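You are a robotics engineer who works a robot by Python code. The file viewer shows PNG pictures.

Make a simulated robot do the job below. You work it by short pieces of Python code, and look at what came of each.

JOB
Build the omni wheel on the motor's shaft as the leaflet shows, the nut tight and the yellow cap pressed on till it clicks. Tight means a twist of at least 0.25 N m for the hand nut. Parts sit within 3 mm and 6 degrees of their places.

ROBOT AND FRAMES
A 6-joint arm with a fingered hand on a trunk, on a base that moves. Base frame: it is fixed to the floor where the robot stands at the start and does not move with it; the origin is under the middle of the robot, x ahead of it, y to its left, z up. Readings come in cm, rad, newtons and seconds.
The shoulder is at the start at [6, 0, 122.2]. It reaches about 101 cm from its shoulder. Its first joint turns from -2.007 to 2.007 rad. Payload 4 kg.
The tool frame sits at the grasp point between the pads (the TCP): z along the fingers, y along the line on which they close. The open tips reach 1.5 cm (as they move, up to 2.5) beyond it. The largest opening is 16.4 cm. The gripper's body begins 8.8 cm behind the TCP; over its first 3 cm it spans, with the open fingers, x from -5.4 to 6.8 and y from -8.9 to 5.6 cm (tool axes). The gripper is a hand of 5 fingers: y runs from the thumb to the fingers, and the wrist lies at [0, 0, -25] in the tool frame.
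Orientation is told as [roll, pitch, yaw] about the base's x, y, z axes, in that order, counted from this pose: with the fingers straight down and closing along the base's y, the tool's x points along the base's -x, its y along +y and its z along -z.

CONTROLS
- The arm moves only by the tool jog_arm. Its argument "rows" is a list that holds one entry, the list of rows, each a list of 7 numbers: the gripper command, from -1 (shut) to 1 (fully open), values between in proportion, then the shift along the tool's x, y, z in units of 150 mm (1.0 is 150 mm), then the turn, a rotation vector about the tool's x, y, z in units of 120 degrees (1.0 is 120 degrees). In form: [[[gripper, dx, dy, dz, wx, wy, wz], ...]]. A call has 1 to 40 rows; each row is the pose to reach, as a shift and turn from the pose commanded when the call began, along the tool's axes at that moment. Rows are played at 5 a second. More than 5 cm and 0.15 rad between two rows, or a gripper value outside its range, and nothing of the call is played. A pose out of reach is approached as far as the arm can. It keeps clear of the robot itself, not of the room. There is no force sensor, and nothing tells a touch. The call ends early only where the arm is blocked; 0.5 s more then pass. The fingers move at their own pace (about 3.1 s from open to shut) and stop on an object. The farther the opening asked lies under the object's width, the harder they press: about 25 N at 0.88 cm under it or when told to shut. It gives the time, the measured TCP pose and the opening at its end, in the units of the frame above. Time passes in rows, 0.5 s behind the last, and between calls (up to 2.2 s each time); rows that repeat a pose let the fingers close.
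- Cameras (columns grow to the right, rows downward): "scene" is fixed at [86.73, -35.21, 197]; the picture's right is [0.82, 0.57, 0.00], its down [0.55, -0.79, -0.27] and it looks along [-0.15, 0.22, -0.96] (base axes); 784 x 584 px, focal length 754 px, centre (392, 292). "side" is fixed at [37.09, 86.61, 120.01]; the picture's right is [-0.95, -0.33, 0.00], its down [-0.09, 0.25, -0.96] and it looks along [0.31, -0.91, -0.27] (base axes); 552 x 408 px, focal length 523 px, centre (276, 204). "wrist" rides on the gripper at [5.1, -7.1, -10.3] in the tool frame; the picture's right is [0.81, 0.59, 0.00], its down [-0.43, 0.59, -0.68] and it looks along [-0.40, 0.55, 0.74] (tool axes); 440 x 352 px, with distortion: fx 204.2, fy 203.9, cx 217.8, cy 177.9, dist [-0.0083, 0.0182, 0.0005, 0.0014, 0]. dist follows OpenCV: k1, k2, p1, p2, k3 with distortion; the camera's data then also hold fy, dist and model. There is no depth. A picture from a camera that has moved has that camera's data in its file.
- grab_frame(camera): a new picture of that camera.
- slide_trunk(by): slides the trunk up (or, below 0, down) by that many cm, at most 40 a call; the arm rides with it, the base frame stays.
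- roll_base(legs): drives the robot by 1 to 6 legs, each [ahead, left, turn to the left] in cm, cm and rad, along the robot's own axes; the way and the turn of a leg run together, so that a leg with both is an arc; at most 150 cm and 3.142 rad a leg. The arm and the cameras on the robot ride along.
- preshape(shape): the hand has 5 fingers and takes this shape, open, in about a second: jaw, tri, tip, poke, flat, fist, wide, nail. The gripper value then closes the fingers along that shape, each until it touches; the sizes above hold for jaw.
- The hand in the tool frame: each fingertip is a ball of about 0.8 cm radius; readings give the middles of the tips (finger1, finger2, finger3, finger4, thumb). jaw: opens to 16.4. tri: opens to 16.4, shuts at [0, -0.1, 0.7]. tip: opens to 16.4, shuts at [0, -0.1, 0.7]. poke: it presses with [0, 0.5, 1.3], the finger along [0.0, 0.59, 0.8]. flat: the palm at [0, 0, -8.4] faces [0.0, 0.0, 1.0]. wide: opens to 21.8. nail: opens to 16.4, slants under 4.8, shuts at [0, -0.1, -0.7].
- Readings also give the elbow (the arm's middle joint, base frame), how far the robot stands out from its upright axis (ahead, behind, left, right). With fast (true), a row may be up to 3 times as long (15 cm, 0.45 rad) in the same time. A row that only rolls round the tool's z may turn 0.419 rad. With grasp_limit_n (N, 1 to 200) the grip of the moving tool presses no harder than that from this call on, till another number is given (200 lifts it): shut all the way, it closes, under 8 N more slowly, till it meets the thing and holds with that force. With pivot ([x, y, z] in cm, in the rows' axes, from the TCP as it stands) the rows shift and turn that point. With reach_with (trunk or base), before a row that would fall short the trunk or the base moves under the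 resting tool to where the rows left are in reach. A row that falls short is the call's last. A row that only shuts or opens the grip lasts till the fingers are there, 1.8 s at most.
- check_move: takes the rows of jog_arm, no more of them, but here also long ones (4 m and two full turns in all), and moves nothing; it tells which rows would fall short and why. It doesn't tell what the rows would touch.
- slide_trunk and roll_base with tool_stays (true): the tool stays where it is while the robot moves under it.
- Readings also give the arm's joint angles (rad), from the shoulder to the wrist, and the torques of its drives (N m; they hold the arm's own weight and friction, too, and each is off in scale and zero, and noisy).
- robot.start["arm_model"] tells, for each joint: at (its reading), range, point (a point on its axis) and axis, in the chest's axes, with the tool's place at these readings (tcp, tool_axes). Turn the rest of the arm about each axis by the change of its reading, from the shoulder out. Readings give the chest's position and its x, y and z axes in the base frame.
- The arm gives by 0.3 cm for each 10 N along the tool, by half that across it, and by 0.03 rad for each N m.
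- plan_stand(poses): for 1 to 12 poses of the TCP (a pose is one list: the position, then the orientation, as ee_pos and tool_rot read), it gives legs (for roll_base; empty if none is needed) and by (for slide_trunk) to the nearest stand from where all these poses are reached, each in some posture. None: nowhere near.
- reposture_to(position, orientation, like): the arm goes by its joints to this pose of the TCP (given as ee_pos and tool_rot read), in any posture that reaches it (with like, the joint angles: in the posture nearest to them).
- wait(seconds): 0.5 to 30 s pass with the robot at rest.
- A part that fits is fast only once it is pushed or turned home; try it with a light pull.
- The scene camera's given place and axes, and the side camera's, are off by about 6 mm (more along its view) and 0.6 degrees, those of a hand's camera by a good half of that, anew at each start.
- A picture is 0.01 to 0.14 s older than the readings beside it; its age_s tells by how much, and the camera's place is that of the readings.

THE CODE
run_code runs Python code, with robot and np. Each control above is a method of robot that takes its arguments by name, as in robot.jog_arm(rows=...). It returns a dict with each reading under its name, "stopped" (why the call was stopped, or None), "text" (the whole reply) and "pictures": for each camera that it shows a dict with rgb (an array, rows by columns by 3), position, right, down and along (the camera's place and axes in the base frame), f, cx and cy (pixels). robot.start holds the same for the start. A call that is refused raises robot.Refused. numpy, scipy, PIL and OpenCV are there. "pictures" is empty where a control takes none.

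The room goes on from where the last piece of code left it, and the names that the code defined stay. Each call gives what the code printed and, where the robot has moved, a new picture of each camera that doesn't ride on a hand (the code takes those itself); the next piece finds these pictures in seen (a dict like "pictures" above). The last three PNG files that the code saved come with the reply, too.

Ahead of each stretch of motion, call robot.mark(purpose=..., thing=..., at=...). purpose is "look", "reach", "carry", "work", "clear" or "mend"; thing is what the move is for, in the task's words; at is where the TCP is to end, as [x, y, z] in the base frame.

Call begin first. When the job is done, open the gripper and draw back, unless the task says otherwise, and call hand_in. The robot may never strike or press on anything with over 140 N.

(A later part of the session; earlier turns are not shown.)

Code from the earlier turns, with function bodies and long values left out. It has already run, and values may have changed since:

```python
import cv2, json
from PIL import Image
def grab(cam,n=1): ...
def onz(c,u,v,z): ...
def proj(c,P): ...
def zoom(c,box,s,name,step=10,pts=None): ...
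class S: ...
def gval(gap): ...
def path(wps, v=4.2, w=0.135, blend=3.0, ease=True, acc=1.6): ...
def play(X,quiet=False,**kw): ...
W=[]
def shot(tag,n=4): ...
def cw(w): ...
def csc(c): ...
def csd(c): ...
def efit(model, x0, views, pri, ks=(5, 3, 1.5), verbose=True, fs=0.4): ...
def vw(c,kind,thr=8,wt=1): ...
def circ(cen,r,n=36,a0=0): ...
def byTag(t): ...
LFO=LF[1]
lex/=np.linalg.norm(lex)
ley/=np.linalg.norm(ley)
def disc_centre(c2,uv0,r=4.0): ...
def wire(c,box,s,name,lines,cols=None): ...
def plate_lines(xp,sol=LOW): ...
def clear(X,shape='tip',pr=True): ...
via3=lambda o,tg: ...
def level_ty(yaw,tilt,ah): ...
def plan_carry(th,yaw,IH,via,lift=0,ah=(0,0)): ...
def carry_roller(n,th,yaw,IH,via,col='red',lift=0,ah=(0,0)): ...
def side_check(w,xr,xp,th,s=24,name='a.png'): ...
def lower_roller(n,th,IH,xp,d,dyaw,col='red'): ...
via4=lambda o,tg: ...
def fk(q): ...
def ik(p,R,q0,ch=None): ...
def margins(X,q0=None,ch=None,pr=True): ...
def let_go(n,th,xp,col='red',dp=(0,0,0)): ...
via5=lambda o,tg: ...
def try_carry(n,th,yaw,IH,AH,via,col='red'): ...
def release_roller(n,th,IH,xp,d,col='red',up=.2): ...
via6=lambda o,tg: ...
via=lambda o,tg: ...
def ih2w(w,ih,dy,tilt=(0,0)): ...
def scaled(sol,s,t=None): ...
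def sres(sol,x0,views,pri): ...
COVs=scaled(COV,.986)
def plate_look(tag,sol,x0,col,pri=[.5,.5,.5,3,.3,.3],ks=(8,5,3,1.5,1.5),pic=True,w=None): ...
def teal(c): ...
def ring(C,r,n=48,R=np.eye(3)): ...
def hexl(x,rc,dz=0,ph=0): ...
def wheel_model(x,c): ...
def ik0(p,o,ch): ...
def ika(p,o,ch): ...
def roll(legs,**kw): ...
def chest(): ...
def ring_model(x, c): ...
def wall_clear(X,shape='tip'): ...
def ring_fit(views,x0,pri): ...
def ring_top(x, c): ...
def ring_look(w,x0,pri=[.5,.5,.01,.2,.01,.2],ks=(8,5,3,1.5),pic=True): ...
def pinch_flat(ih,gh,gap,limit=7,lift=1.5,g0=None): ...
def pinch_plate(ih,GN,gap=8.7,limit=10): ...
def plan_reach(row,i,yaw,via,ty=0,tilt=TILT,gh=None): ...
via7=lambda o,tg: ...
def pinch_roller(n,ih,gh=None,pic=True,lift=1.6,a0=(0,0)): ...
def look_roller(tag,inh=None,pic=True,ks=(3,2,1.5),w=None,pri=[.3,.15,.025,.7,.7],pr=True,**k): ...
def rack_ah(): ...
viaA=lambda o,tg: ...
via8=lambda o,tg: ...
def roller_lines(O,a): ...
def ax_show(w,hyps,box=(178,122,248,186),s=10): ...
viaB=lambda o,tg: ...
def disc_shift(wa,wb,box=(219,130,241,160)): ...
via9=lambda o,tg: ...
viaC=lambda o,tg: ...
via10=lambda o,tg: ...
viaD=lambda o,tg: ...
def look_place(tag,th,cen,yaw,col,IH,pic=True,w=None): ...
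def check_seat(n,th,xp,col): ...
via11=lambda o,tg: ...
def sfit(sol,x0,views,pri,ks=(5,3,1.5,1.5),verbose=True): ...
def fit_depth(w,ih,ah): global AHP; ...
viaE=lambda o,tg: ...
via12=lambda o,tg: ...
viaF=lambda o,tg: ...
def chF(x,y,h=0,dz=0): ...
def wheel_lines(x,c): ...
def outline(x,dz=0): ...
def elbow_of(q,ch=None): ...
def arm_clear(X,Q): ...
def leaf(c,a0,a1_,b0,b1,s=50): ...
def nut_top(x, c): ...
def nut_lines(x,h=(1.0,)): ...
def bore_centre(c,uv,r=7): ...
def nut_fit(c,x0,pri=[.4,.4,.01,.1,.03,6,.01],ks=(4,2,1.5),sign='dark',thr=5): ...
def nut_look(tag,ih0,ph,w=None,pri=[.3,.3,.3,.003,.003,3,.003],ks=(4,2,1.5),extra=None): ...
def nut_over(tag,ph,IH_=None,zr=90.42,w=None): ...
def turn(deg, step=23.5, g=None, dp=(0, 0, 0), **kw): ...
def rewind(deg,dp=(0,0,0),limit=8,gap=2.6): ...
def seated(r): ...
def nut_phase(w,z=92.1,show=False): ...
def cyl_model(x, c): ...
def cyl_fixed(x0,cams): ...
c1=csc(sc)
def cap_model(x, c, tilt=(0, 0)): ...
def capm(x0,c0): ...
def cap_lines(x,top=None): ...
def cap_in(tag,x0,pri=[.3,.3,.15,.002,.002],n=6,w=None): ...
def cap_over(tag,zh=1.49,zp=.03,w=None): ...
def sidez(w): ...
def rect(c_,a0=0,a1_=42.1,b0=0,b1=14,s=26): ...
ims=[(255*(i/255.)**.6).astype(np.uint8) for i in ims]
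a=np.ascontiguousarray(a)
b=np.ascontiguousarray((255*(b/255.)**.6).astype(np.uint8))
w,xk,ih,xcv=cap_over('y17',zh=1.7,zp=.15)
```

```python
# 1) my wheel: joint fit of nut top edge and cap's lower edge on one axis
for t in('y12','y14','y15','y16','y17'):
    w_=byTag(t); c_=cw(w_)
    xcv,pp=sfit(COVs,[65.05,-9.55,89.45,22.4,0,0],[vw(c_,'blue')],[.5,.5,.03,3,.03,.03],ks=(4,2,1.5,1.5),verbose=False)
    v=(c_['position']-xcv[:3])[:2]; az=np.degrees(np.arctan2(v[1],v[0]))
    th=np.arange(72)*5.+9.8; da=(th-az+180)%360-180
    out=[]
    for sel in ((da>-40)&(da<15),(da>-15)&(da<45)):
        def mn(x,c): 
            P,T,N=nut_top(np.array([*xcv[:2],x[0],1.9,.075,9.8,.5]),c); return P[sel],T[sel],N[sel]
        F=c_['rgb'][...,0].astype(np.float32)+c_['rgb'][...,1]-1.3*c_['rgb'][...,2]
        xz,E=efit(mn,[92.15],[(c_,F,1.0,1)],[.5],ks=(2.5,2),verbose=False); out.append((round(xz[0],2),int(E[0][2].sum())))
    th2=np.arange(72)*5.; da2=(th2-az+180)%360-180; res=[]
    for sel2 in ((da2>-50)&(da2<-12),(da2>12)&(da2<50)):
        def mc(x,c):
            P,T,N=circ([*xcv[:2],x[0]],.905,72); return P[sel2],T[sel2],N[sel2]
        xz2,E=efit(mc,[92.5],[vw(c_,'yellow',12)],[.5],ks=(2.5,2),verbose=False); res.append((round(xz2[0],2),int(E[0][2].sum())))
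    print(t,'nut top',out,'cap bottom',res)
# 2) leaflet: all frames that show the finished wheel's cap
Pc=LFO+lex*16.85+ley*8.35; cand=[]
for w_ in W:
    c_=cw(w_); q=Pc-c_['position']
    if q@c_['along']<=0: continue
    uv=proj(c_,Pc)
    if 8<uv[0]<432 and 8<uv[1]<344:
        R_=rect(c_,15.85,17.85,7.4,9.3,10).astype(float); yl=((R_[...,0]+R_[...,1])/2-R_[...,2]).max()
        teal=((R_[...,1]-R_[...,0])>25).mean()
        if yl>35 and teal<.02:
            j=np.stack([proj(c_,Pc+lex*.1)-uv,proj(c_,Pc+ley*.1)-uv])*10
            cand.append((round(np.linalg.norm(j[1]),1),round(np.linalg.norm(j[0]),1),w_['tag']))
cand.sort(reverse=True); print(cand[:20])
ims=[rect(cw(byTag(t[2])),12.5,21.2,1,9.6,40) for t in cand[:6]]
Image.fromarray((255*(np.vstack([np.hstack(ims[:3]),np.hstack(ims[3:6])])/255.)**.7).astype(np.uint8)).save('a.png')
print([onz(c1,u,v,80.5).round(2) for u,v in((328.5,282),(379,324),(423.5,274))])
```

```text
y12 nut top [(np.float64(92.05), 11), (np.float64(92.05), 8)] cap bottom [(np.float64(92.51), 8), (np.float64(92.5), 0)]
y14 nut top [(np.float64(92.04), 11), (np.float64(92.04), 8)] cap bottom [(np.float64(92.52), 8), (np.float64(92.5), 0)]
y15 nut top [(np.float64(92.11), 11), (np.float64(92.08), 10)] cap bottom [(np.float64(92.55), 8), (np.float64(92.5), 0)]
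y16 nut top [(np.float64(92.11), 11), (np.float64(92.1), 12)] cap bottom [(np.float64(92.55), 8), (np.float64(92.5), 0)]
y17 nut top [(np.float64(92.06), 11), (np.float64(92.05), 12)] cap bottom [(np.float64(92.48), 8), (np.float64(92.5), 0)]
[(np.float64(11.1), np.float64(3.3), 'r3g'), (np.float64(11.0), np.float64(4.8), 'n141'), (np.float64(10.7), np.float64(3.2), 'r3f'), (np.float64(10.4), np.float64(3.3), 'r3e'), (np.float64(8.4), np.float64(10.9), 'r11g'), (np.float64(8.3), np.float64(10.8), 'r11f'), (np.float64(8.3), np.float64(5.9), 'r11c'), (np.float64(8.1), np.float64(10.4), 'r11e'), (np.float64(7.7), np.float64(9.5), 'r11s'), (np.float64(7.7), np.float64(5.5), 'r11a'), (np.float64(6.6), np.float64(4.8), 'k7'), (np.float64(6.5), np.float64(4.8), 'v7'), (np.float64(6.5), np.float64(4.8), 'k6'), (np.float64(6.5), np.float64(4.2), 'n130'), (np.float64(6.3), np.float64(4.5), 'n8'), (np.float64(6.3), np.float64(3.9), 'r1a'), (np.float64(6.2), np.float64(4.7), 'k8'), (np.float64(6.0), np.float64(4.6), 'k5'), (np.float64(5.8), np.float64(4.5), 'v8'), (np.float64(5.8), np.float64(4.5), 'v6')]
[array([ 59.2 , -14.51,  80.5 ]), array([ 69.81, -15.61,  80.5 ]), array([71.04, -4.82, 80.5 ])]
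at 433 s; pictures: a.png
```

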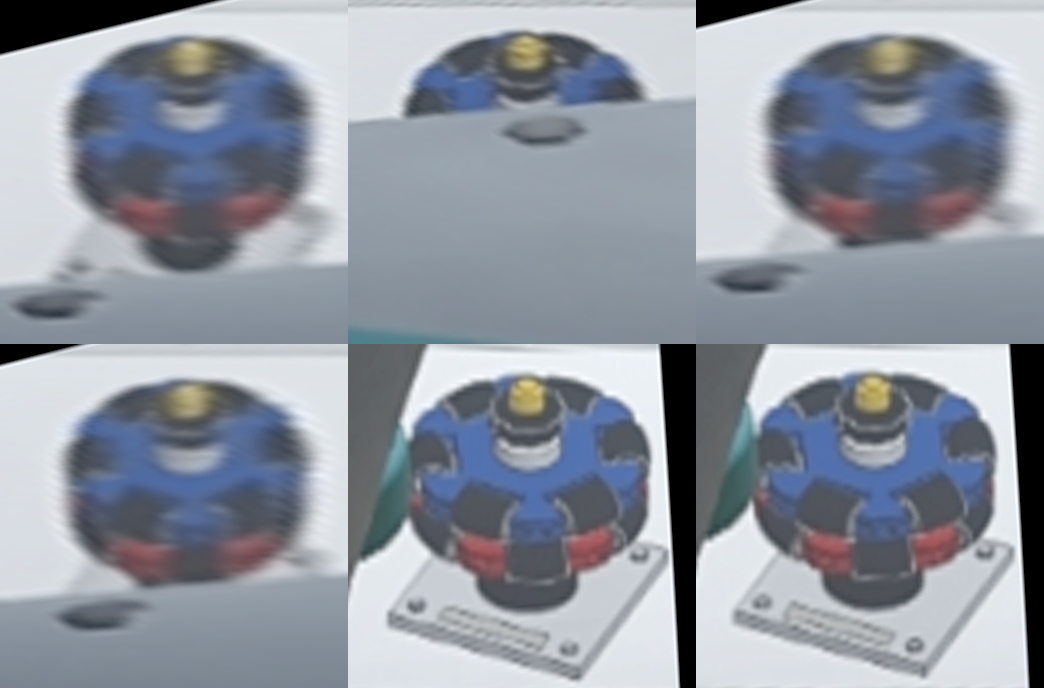

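```python
s_=110
ims=[rect(cw(byTag(t)),12.5,21.2,0.6,9.6,s_).astype(np.float32) for t in('r11g','r11f','r11e','r11s')]
ref=cv2.cvtColor(ims[0],cv2.COLOR_RGB2GRAY); acc=[ims[0]]
mask=np.zeros(ref.shape,np.uint8); mask[60:900,230:820]=255
for im in ims[1:]:
    M=np.eye(2,3,dtype=np.float32)
    cc,M=cv2.findTransformECC(ref,cv2.cvtColor(im,cv2.COLOR_RGB2GRAY),M,cv2.MOTION_AFFINE,(3,200,1e-7),mask,9)
    print(round(cc,3)); acc.append(cv2.warpAffine(im,M,ref.shape[::-1],flags=cv2.INTER_CUBIC|cv2.WARP_INVERSE_MAP))
LF=np.mean(acc,0); LFs=np.clip(LF+1.0*(LF-cv2.GaussianBlur(LF,(0,0),7)),0,255)
def ticks(a,x0,y0,sc_,st=20):
    a=np.ascontiguousarray(a)
    for y in range((y0//st+1)*st,y0+int(a.shape[0]/sc_),st): yy=int((y-y0)*sc_); cv2.line(a,(0,yy),(10,yy),(255,0,0),1); cv2.putText(a,str(y),(12,yy+4),0,.38,(255,0,0),1)
    for x in range((x0//(2*st)+1)*2*st,x0+int(a.shape[1]/sc_),2*st): xx=int((x-x0)*sc_); cv2.line(a,(xx,0),(xx,10),(255,0,0),1); cv2.putText(a,str(x),(xx-10,22),0,.38,(255,0,0),1)
    return a
G=(255*(LFs/255.)**.7).astype(np.uint8)
Image.fromarray(ticks(G.copy(),0,0,1,40)).save('a.png')
Image.fromarray(ticks(cv2.resize(G[60:380,340:660],None,fx=3,fy=3,interpolation=cv2.INTER_CUBIC),340,60,3,10)).save('b.png')
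```

```text
0.996
0.995
0.901
at 433 s; pictures: a.png, b.png
```

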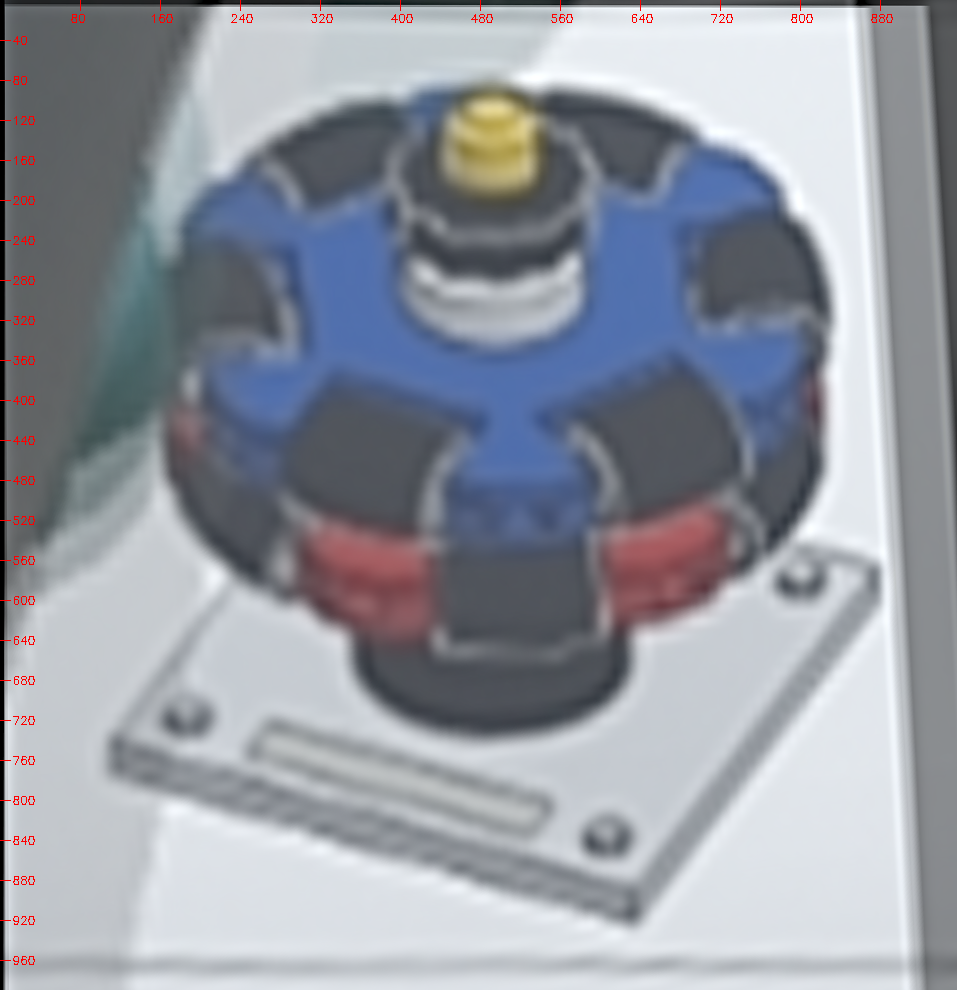

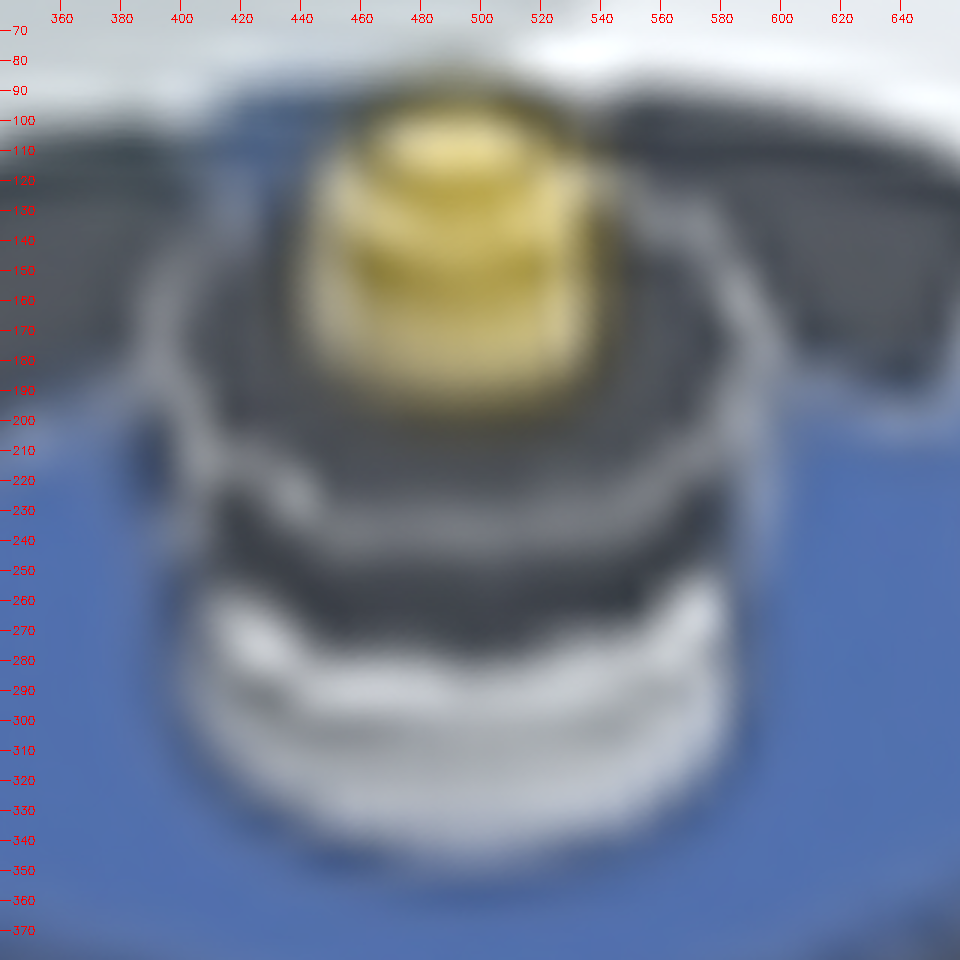

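```python
END=np.array([76,8,107.]); oE=np.array([-110,0,0])
robot.mark(purpose='clear',thing='yellow cap',at=END.tolist())
p0,g0=S.p.copy(),S.g
X0=np.array([np.r_[65.24,-9.21,94.2,S.o,S.g],np.r_[65.24,-9.21,94.8,S.o,gval(3.0)],np.r_[65.24,-9.21,95.6,S.o,gval(4.0)]])
S.p=X0[-1,:3].copy(); S.g=X0[-1,6]
X1=path([((65.8,-8.6,99),S.o,gval(7),2.0),(END,oE,1.0,3.0)],acc=1.2)
S.p,S.g=p0,g0
X=np.vstack([X0,X1]); print(X.round(2)); dl,ds,dt=clear(X[3:],'tip'); Q,m,e=margins(X); print(arm_clear(X,Q).min())
assert dl>3 and m>.04 and e<.05
play(X)
print(S.r['text'])
```

```text
[[  65.24   -9.21   94.2  -110.     -1.      0.     -0.88]
 [  65.24   -9.21   94.8  -110.     -1.      0.     -0.63]
 [  65.24   -9.21   95.6  -110.     -1.      0.     -0.51]
 [  65.29   -9.15   95.91 -110.     -1.      0.     -0.48]
 [  65.39   -9.04   96.54 -110.     -1.      0.     -0.41]
 [  65.55   -8.87   97.48 -110.     -1.      0.     -0.31]
 [  65.91   -8.37   98.57 -110.     -0.98    0.     -0.19]
 [  66.61   -7.28   99.55 -110.     -0.92    0.     -0.06]
 [  67.63   -5.62  100.43 -110.     -0.82    0.      0.06]
 [  68.72   -3.84  101.29 -110.     -0.71    0.      0.18]
 [  69.82   -2.06  102.15 -110.     -0.61    0.      0.31]
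 [  70.91   -0.28  103.01 -110.     -0.5     0.      0.43]
 [  72.      1.5   103.87 -110.     -0.39    0.      0.55]
 [  73.1     3.28  104.72 -110.     -0.28    0.      0.67]
 [  74.19    5.05  105.58 -110.     -0.18    0.      0.8 ]
 [  75.1     6.54  106.29 -110.     -0.09    0.      0.9 ]
 [  75.7     7.52  106.77 -110.     -0.03    0.      0.97]
 [  76.      8.    107.   -110.      0.      0.      1.  ]]
rows 15 clear: leaflet 14.3 shaft 2.4 table 14.1 wheel 4.0 (row 0; inner rows 5.6)
joint margins [1.44 0.41 9.   0.12 2.85 0.59 2.64] max step [0.06 0.03 0.   0.04 0.   0.03 0.06] ik err 0.00 end [-0.02  0.12  0.    2.2   0.    0.82  0.36]
25.533999454477787
t 437.8 pos [ 75.79   7.76 106.74] err [-0.21 -0.24 -0.26] roterr(deg) [-0.279 -0.264  0.05 ] gap 13.86 stopped None
time_s: 437.8
ee_pos: [75.79, 7.76, 106.74]
tool_rot: [0.006, -0.003, -1.919]
finger_gap: 13.86
shape: tip
fingertips: [[11.33, -3.61, -1.06], [4.69, 6.48, 0.65], [-4.7, 6.46, 0.69], [-11.17, -3.64, -1.06], [0.02, -8.06, 0.72]]
joint angles: [-0.017, 0.112, 0.0, 2.215, -0.003, 0.81, 0.367]
joint torques: [-0.84, -12.16, 1.73, -7.65, 0.1, 0.02, -0.06]
elbow: [43.23, 7.09, 156.64]
joints allow a turn about the tool's z of: [2.618, -3.316]
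trunk travel left (down, up): [-75.0, 24.0]
robot x, y, heading: [29.55, 7.1, -0.003]
stands out: [55.3, 32.9, 30.8, 30.8]
chest position: [29.89, 7.06, 122.24]
chest axes: [[1.0, -0.0004, -0.0009], [0.0004, 1.0, -0.0008], [0.0009, 0.0008, 1.0]]
at 438 s; pictures: scene, side
```

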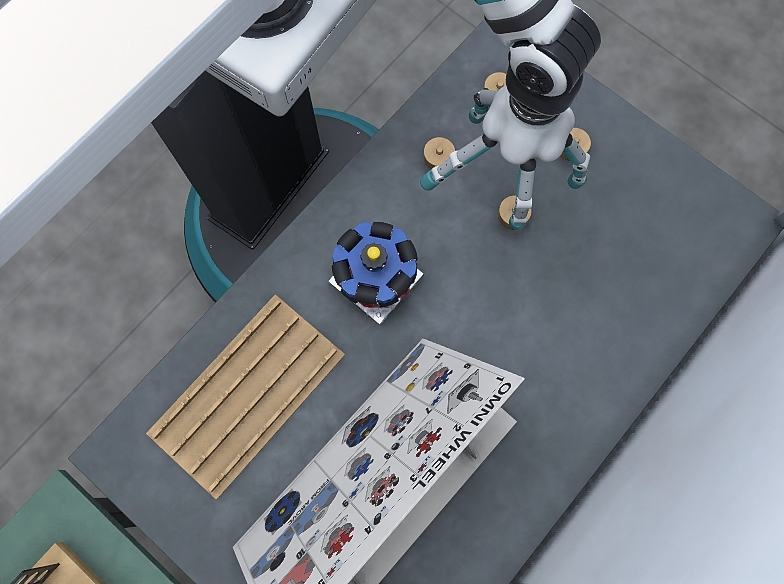

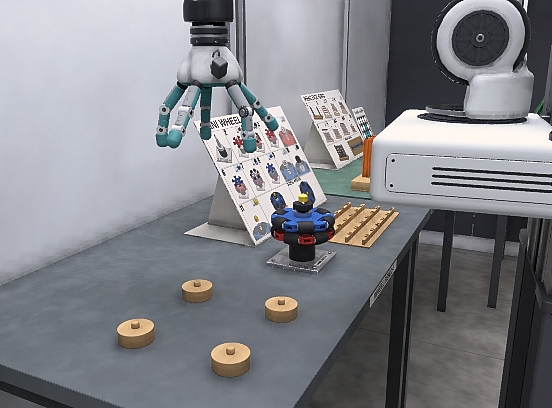

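```python
w=shot('end',8); w['side']=grab('side',8); w['scene']=grab('scene',8); print(sidez(w), [sidez(byTag(t)) for t in('y14','y15')])
g=lambda a:(255*(a/255.)**.7).astype(np.uint8)
Image.fromarray(g(zoom(csd(w['side']),(258,183,348,278),10,None))).save('a.png')
Image.fromarray(g(zoom(csc(w['scene']),(320,212,432,330),8,None))).save('b.png')
c=cw(w); print(proj(c,[65.05,-9.5,90])); Image.fromarray(c['rgb']).resize((1100,880),Image.BICUBIC).save('c.png')
print('nut phase', )
try: print(nut_phase(w))
except Exception as e: print(e)
```

```text
(np.float64(193.3), np.float64(202.64), np.float64(198.2)) [(np.float64(193.81), np.float64(202.41), np.float64(197.98)), (np.float64(193.79), np.float64(202.52), np.float64(198.14))]
[ 96.265 138.924]
nut phase
(np.float64(17.6), 0.049)
at 438 s; pictures: a.png, b.png, c.png
```

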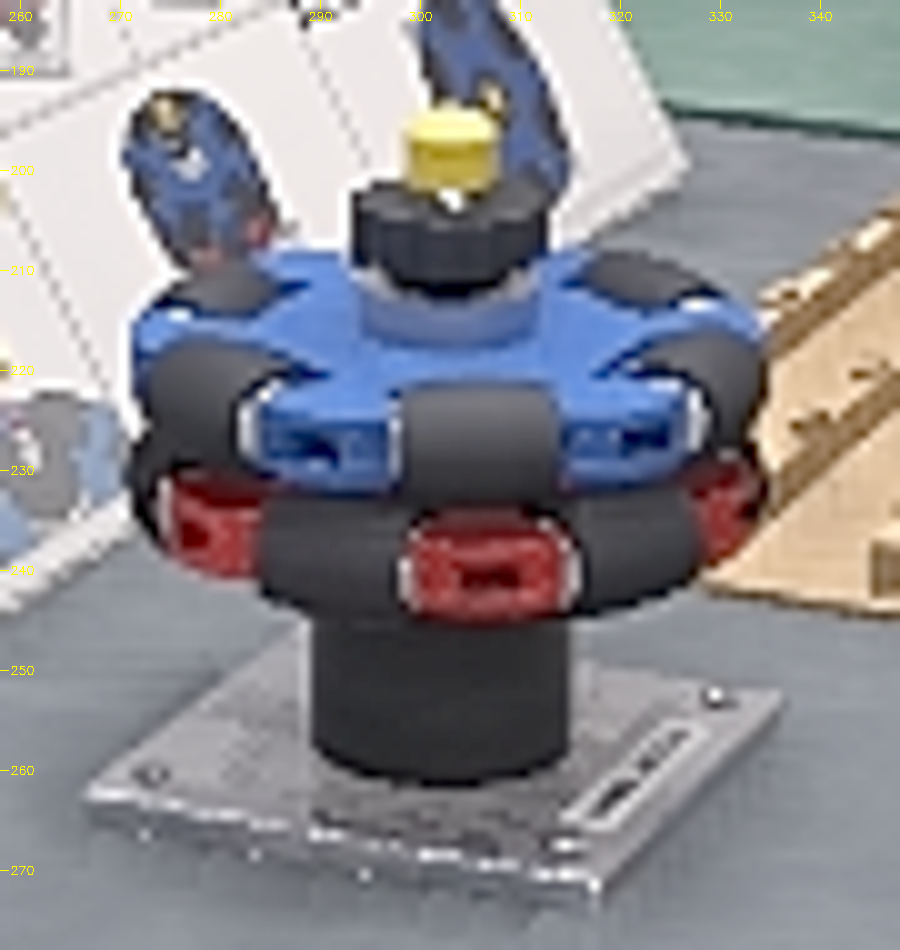

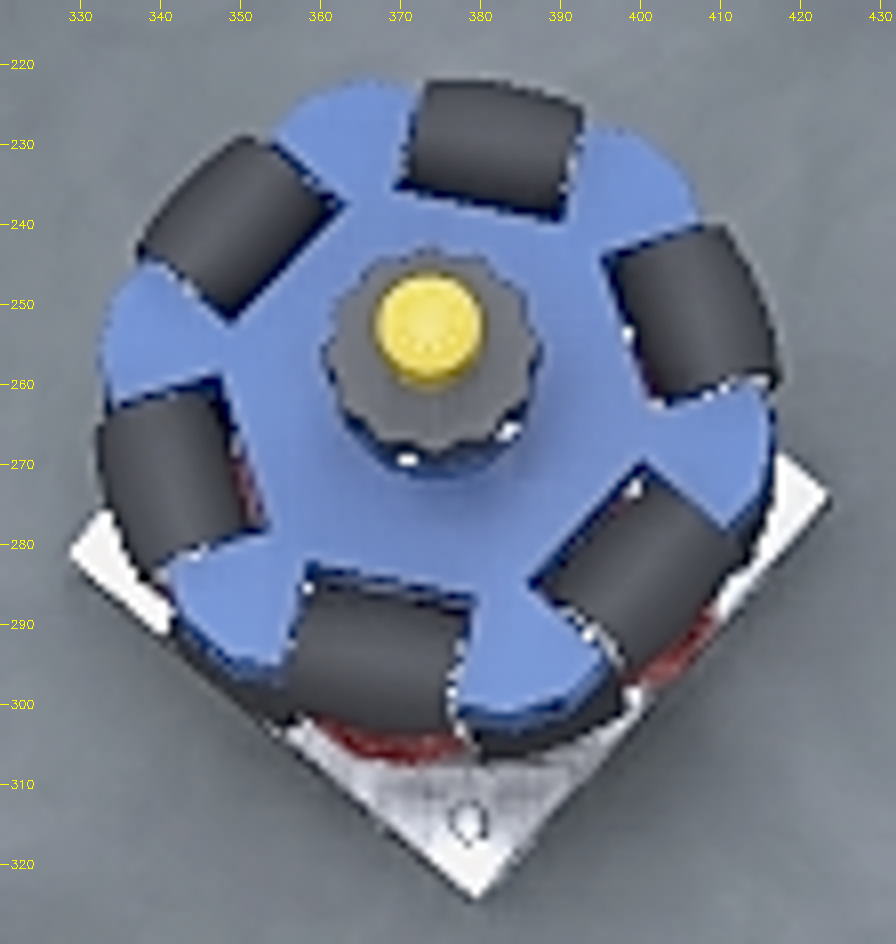

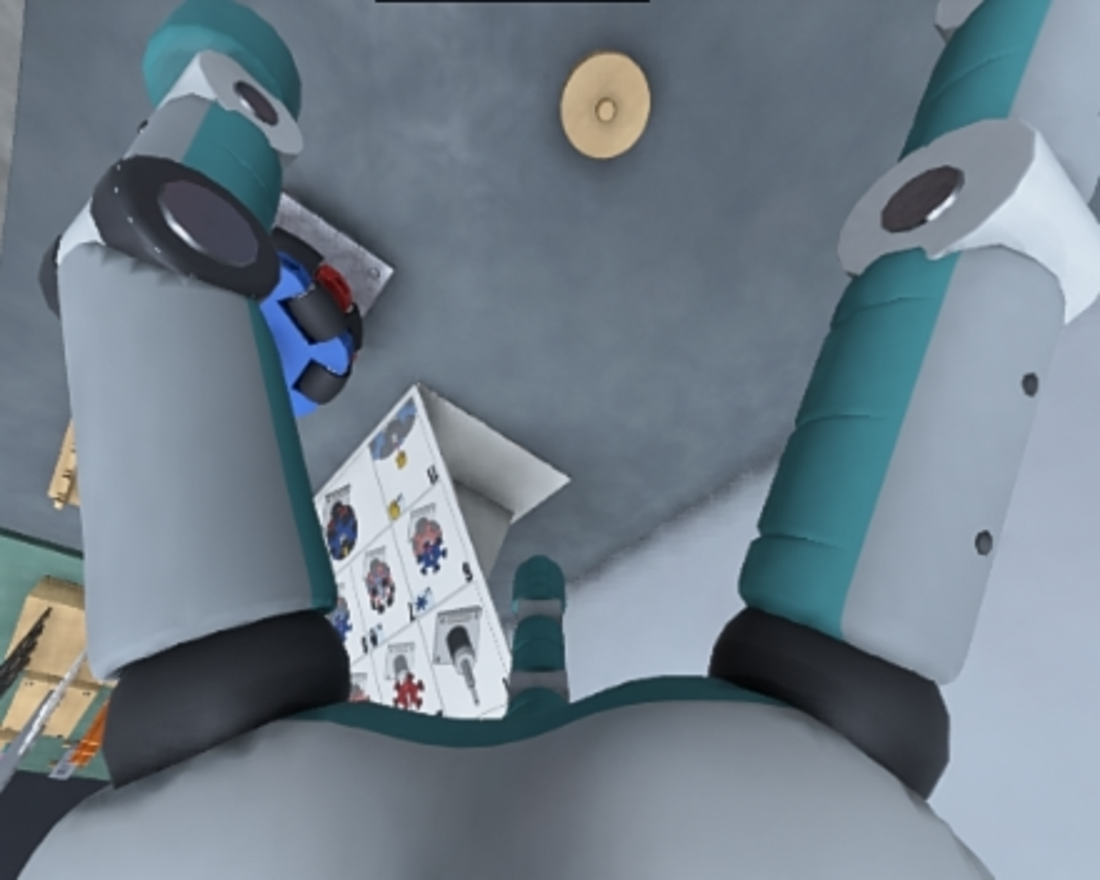

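```python
for t in('y1','y5','end'):
    c_=csc(byTag(t)['scene'])
    th=np.arange(72)*5.+9.8; v=(c_['position']-np.array([65.05,-9.5,92.1]))[:2]; az=np.degrees(np.arctan2(v[1],v[0])); sel=np.abs((th-az+180)%360-180)>75
    def mn(x,c):
        P,T,N=nut_top(x,c); return P[sel],T[sel],N[sel]
    best=[]
    for ph in(9.8,):
        xn,E=efit(mn,[65.05,-9.5,92.1,1.9,.075,ph,.5],[vw(c_,'dark',3)],[.3,.3,.003,.05,.003,10,.003],ks=(2,1.5,1.5),verbose=False)
    print(t,xn.round(2),int(E[0][2].sum()))
wire(c_,(356,238,392,274),24,'a.png',nut_lines(np.r_[xn[:5],9.8,.5],())[:1])
```

```text
y1 [65.14 -9.65 92.1   1.99  0.08  7.16  0.5 ] 42
y5 [65.14 -9.65 92.1   1.99  0.08  7.15  0.5 ] 42
end [65.14 -9.66 92.1   1.99  0.08  7.23  0.5 ] 42
at 438 s; pictures: a.png
```

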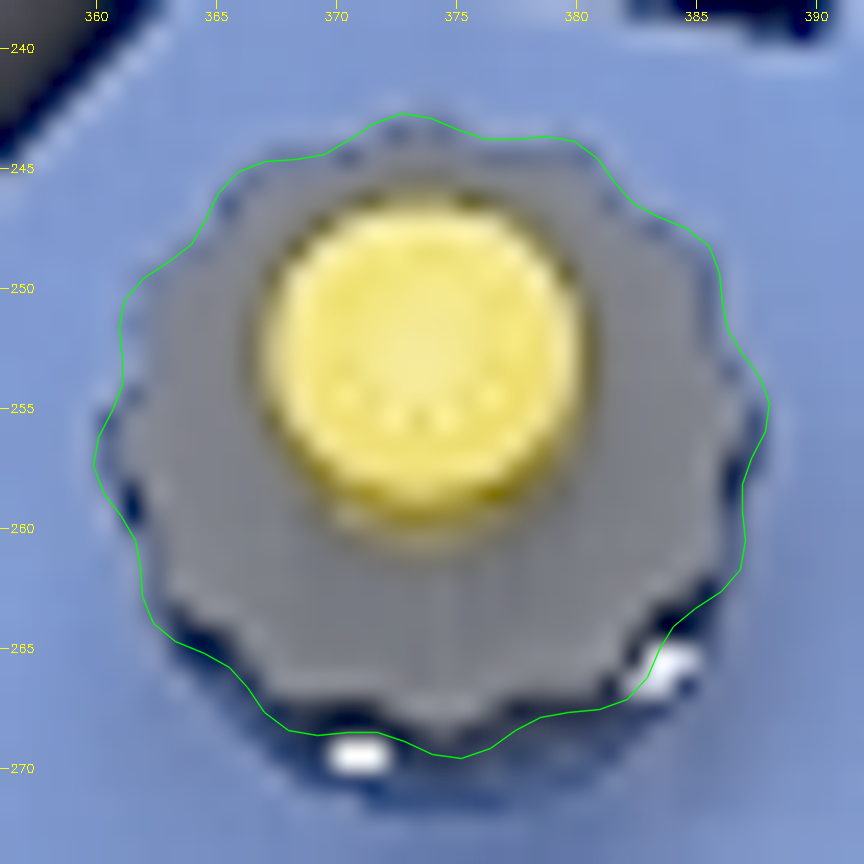

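Request:
hand_in()

```text
Handed in.
```

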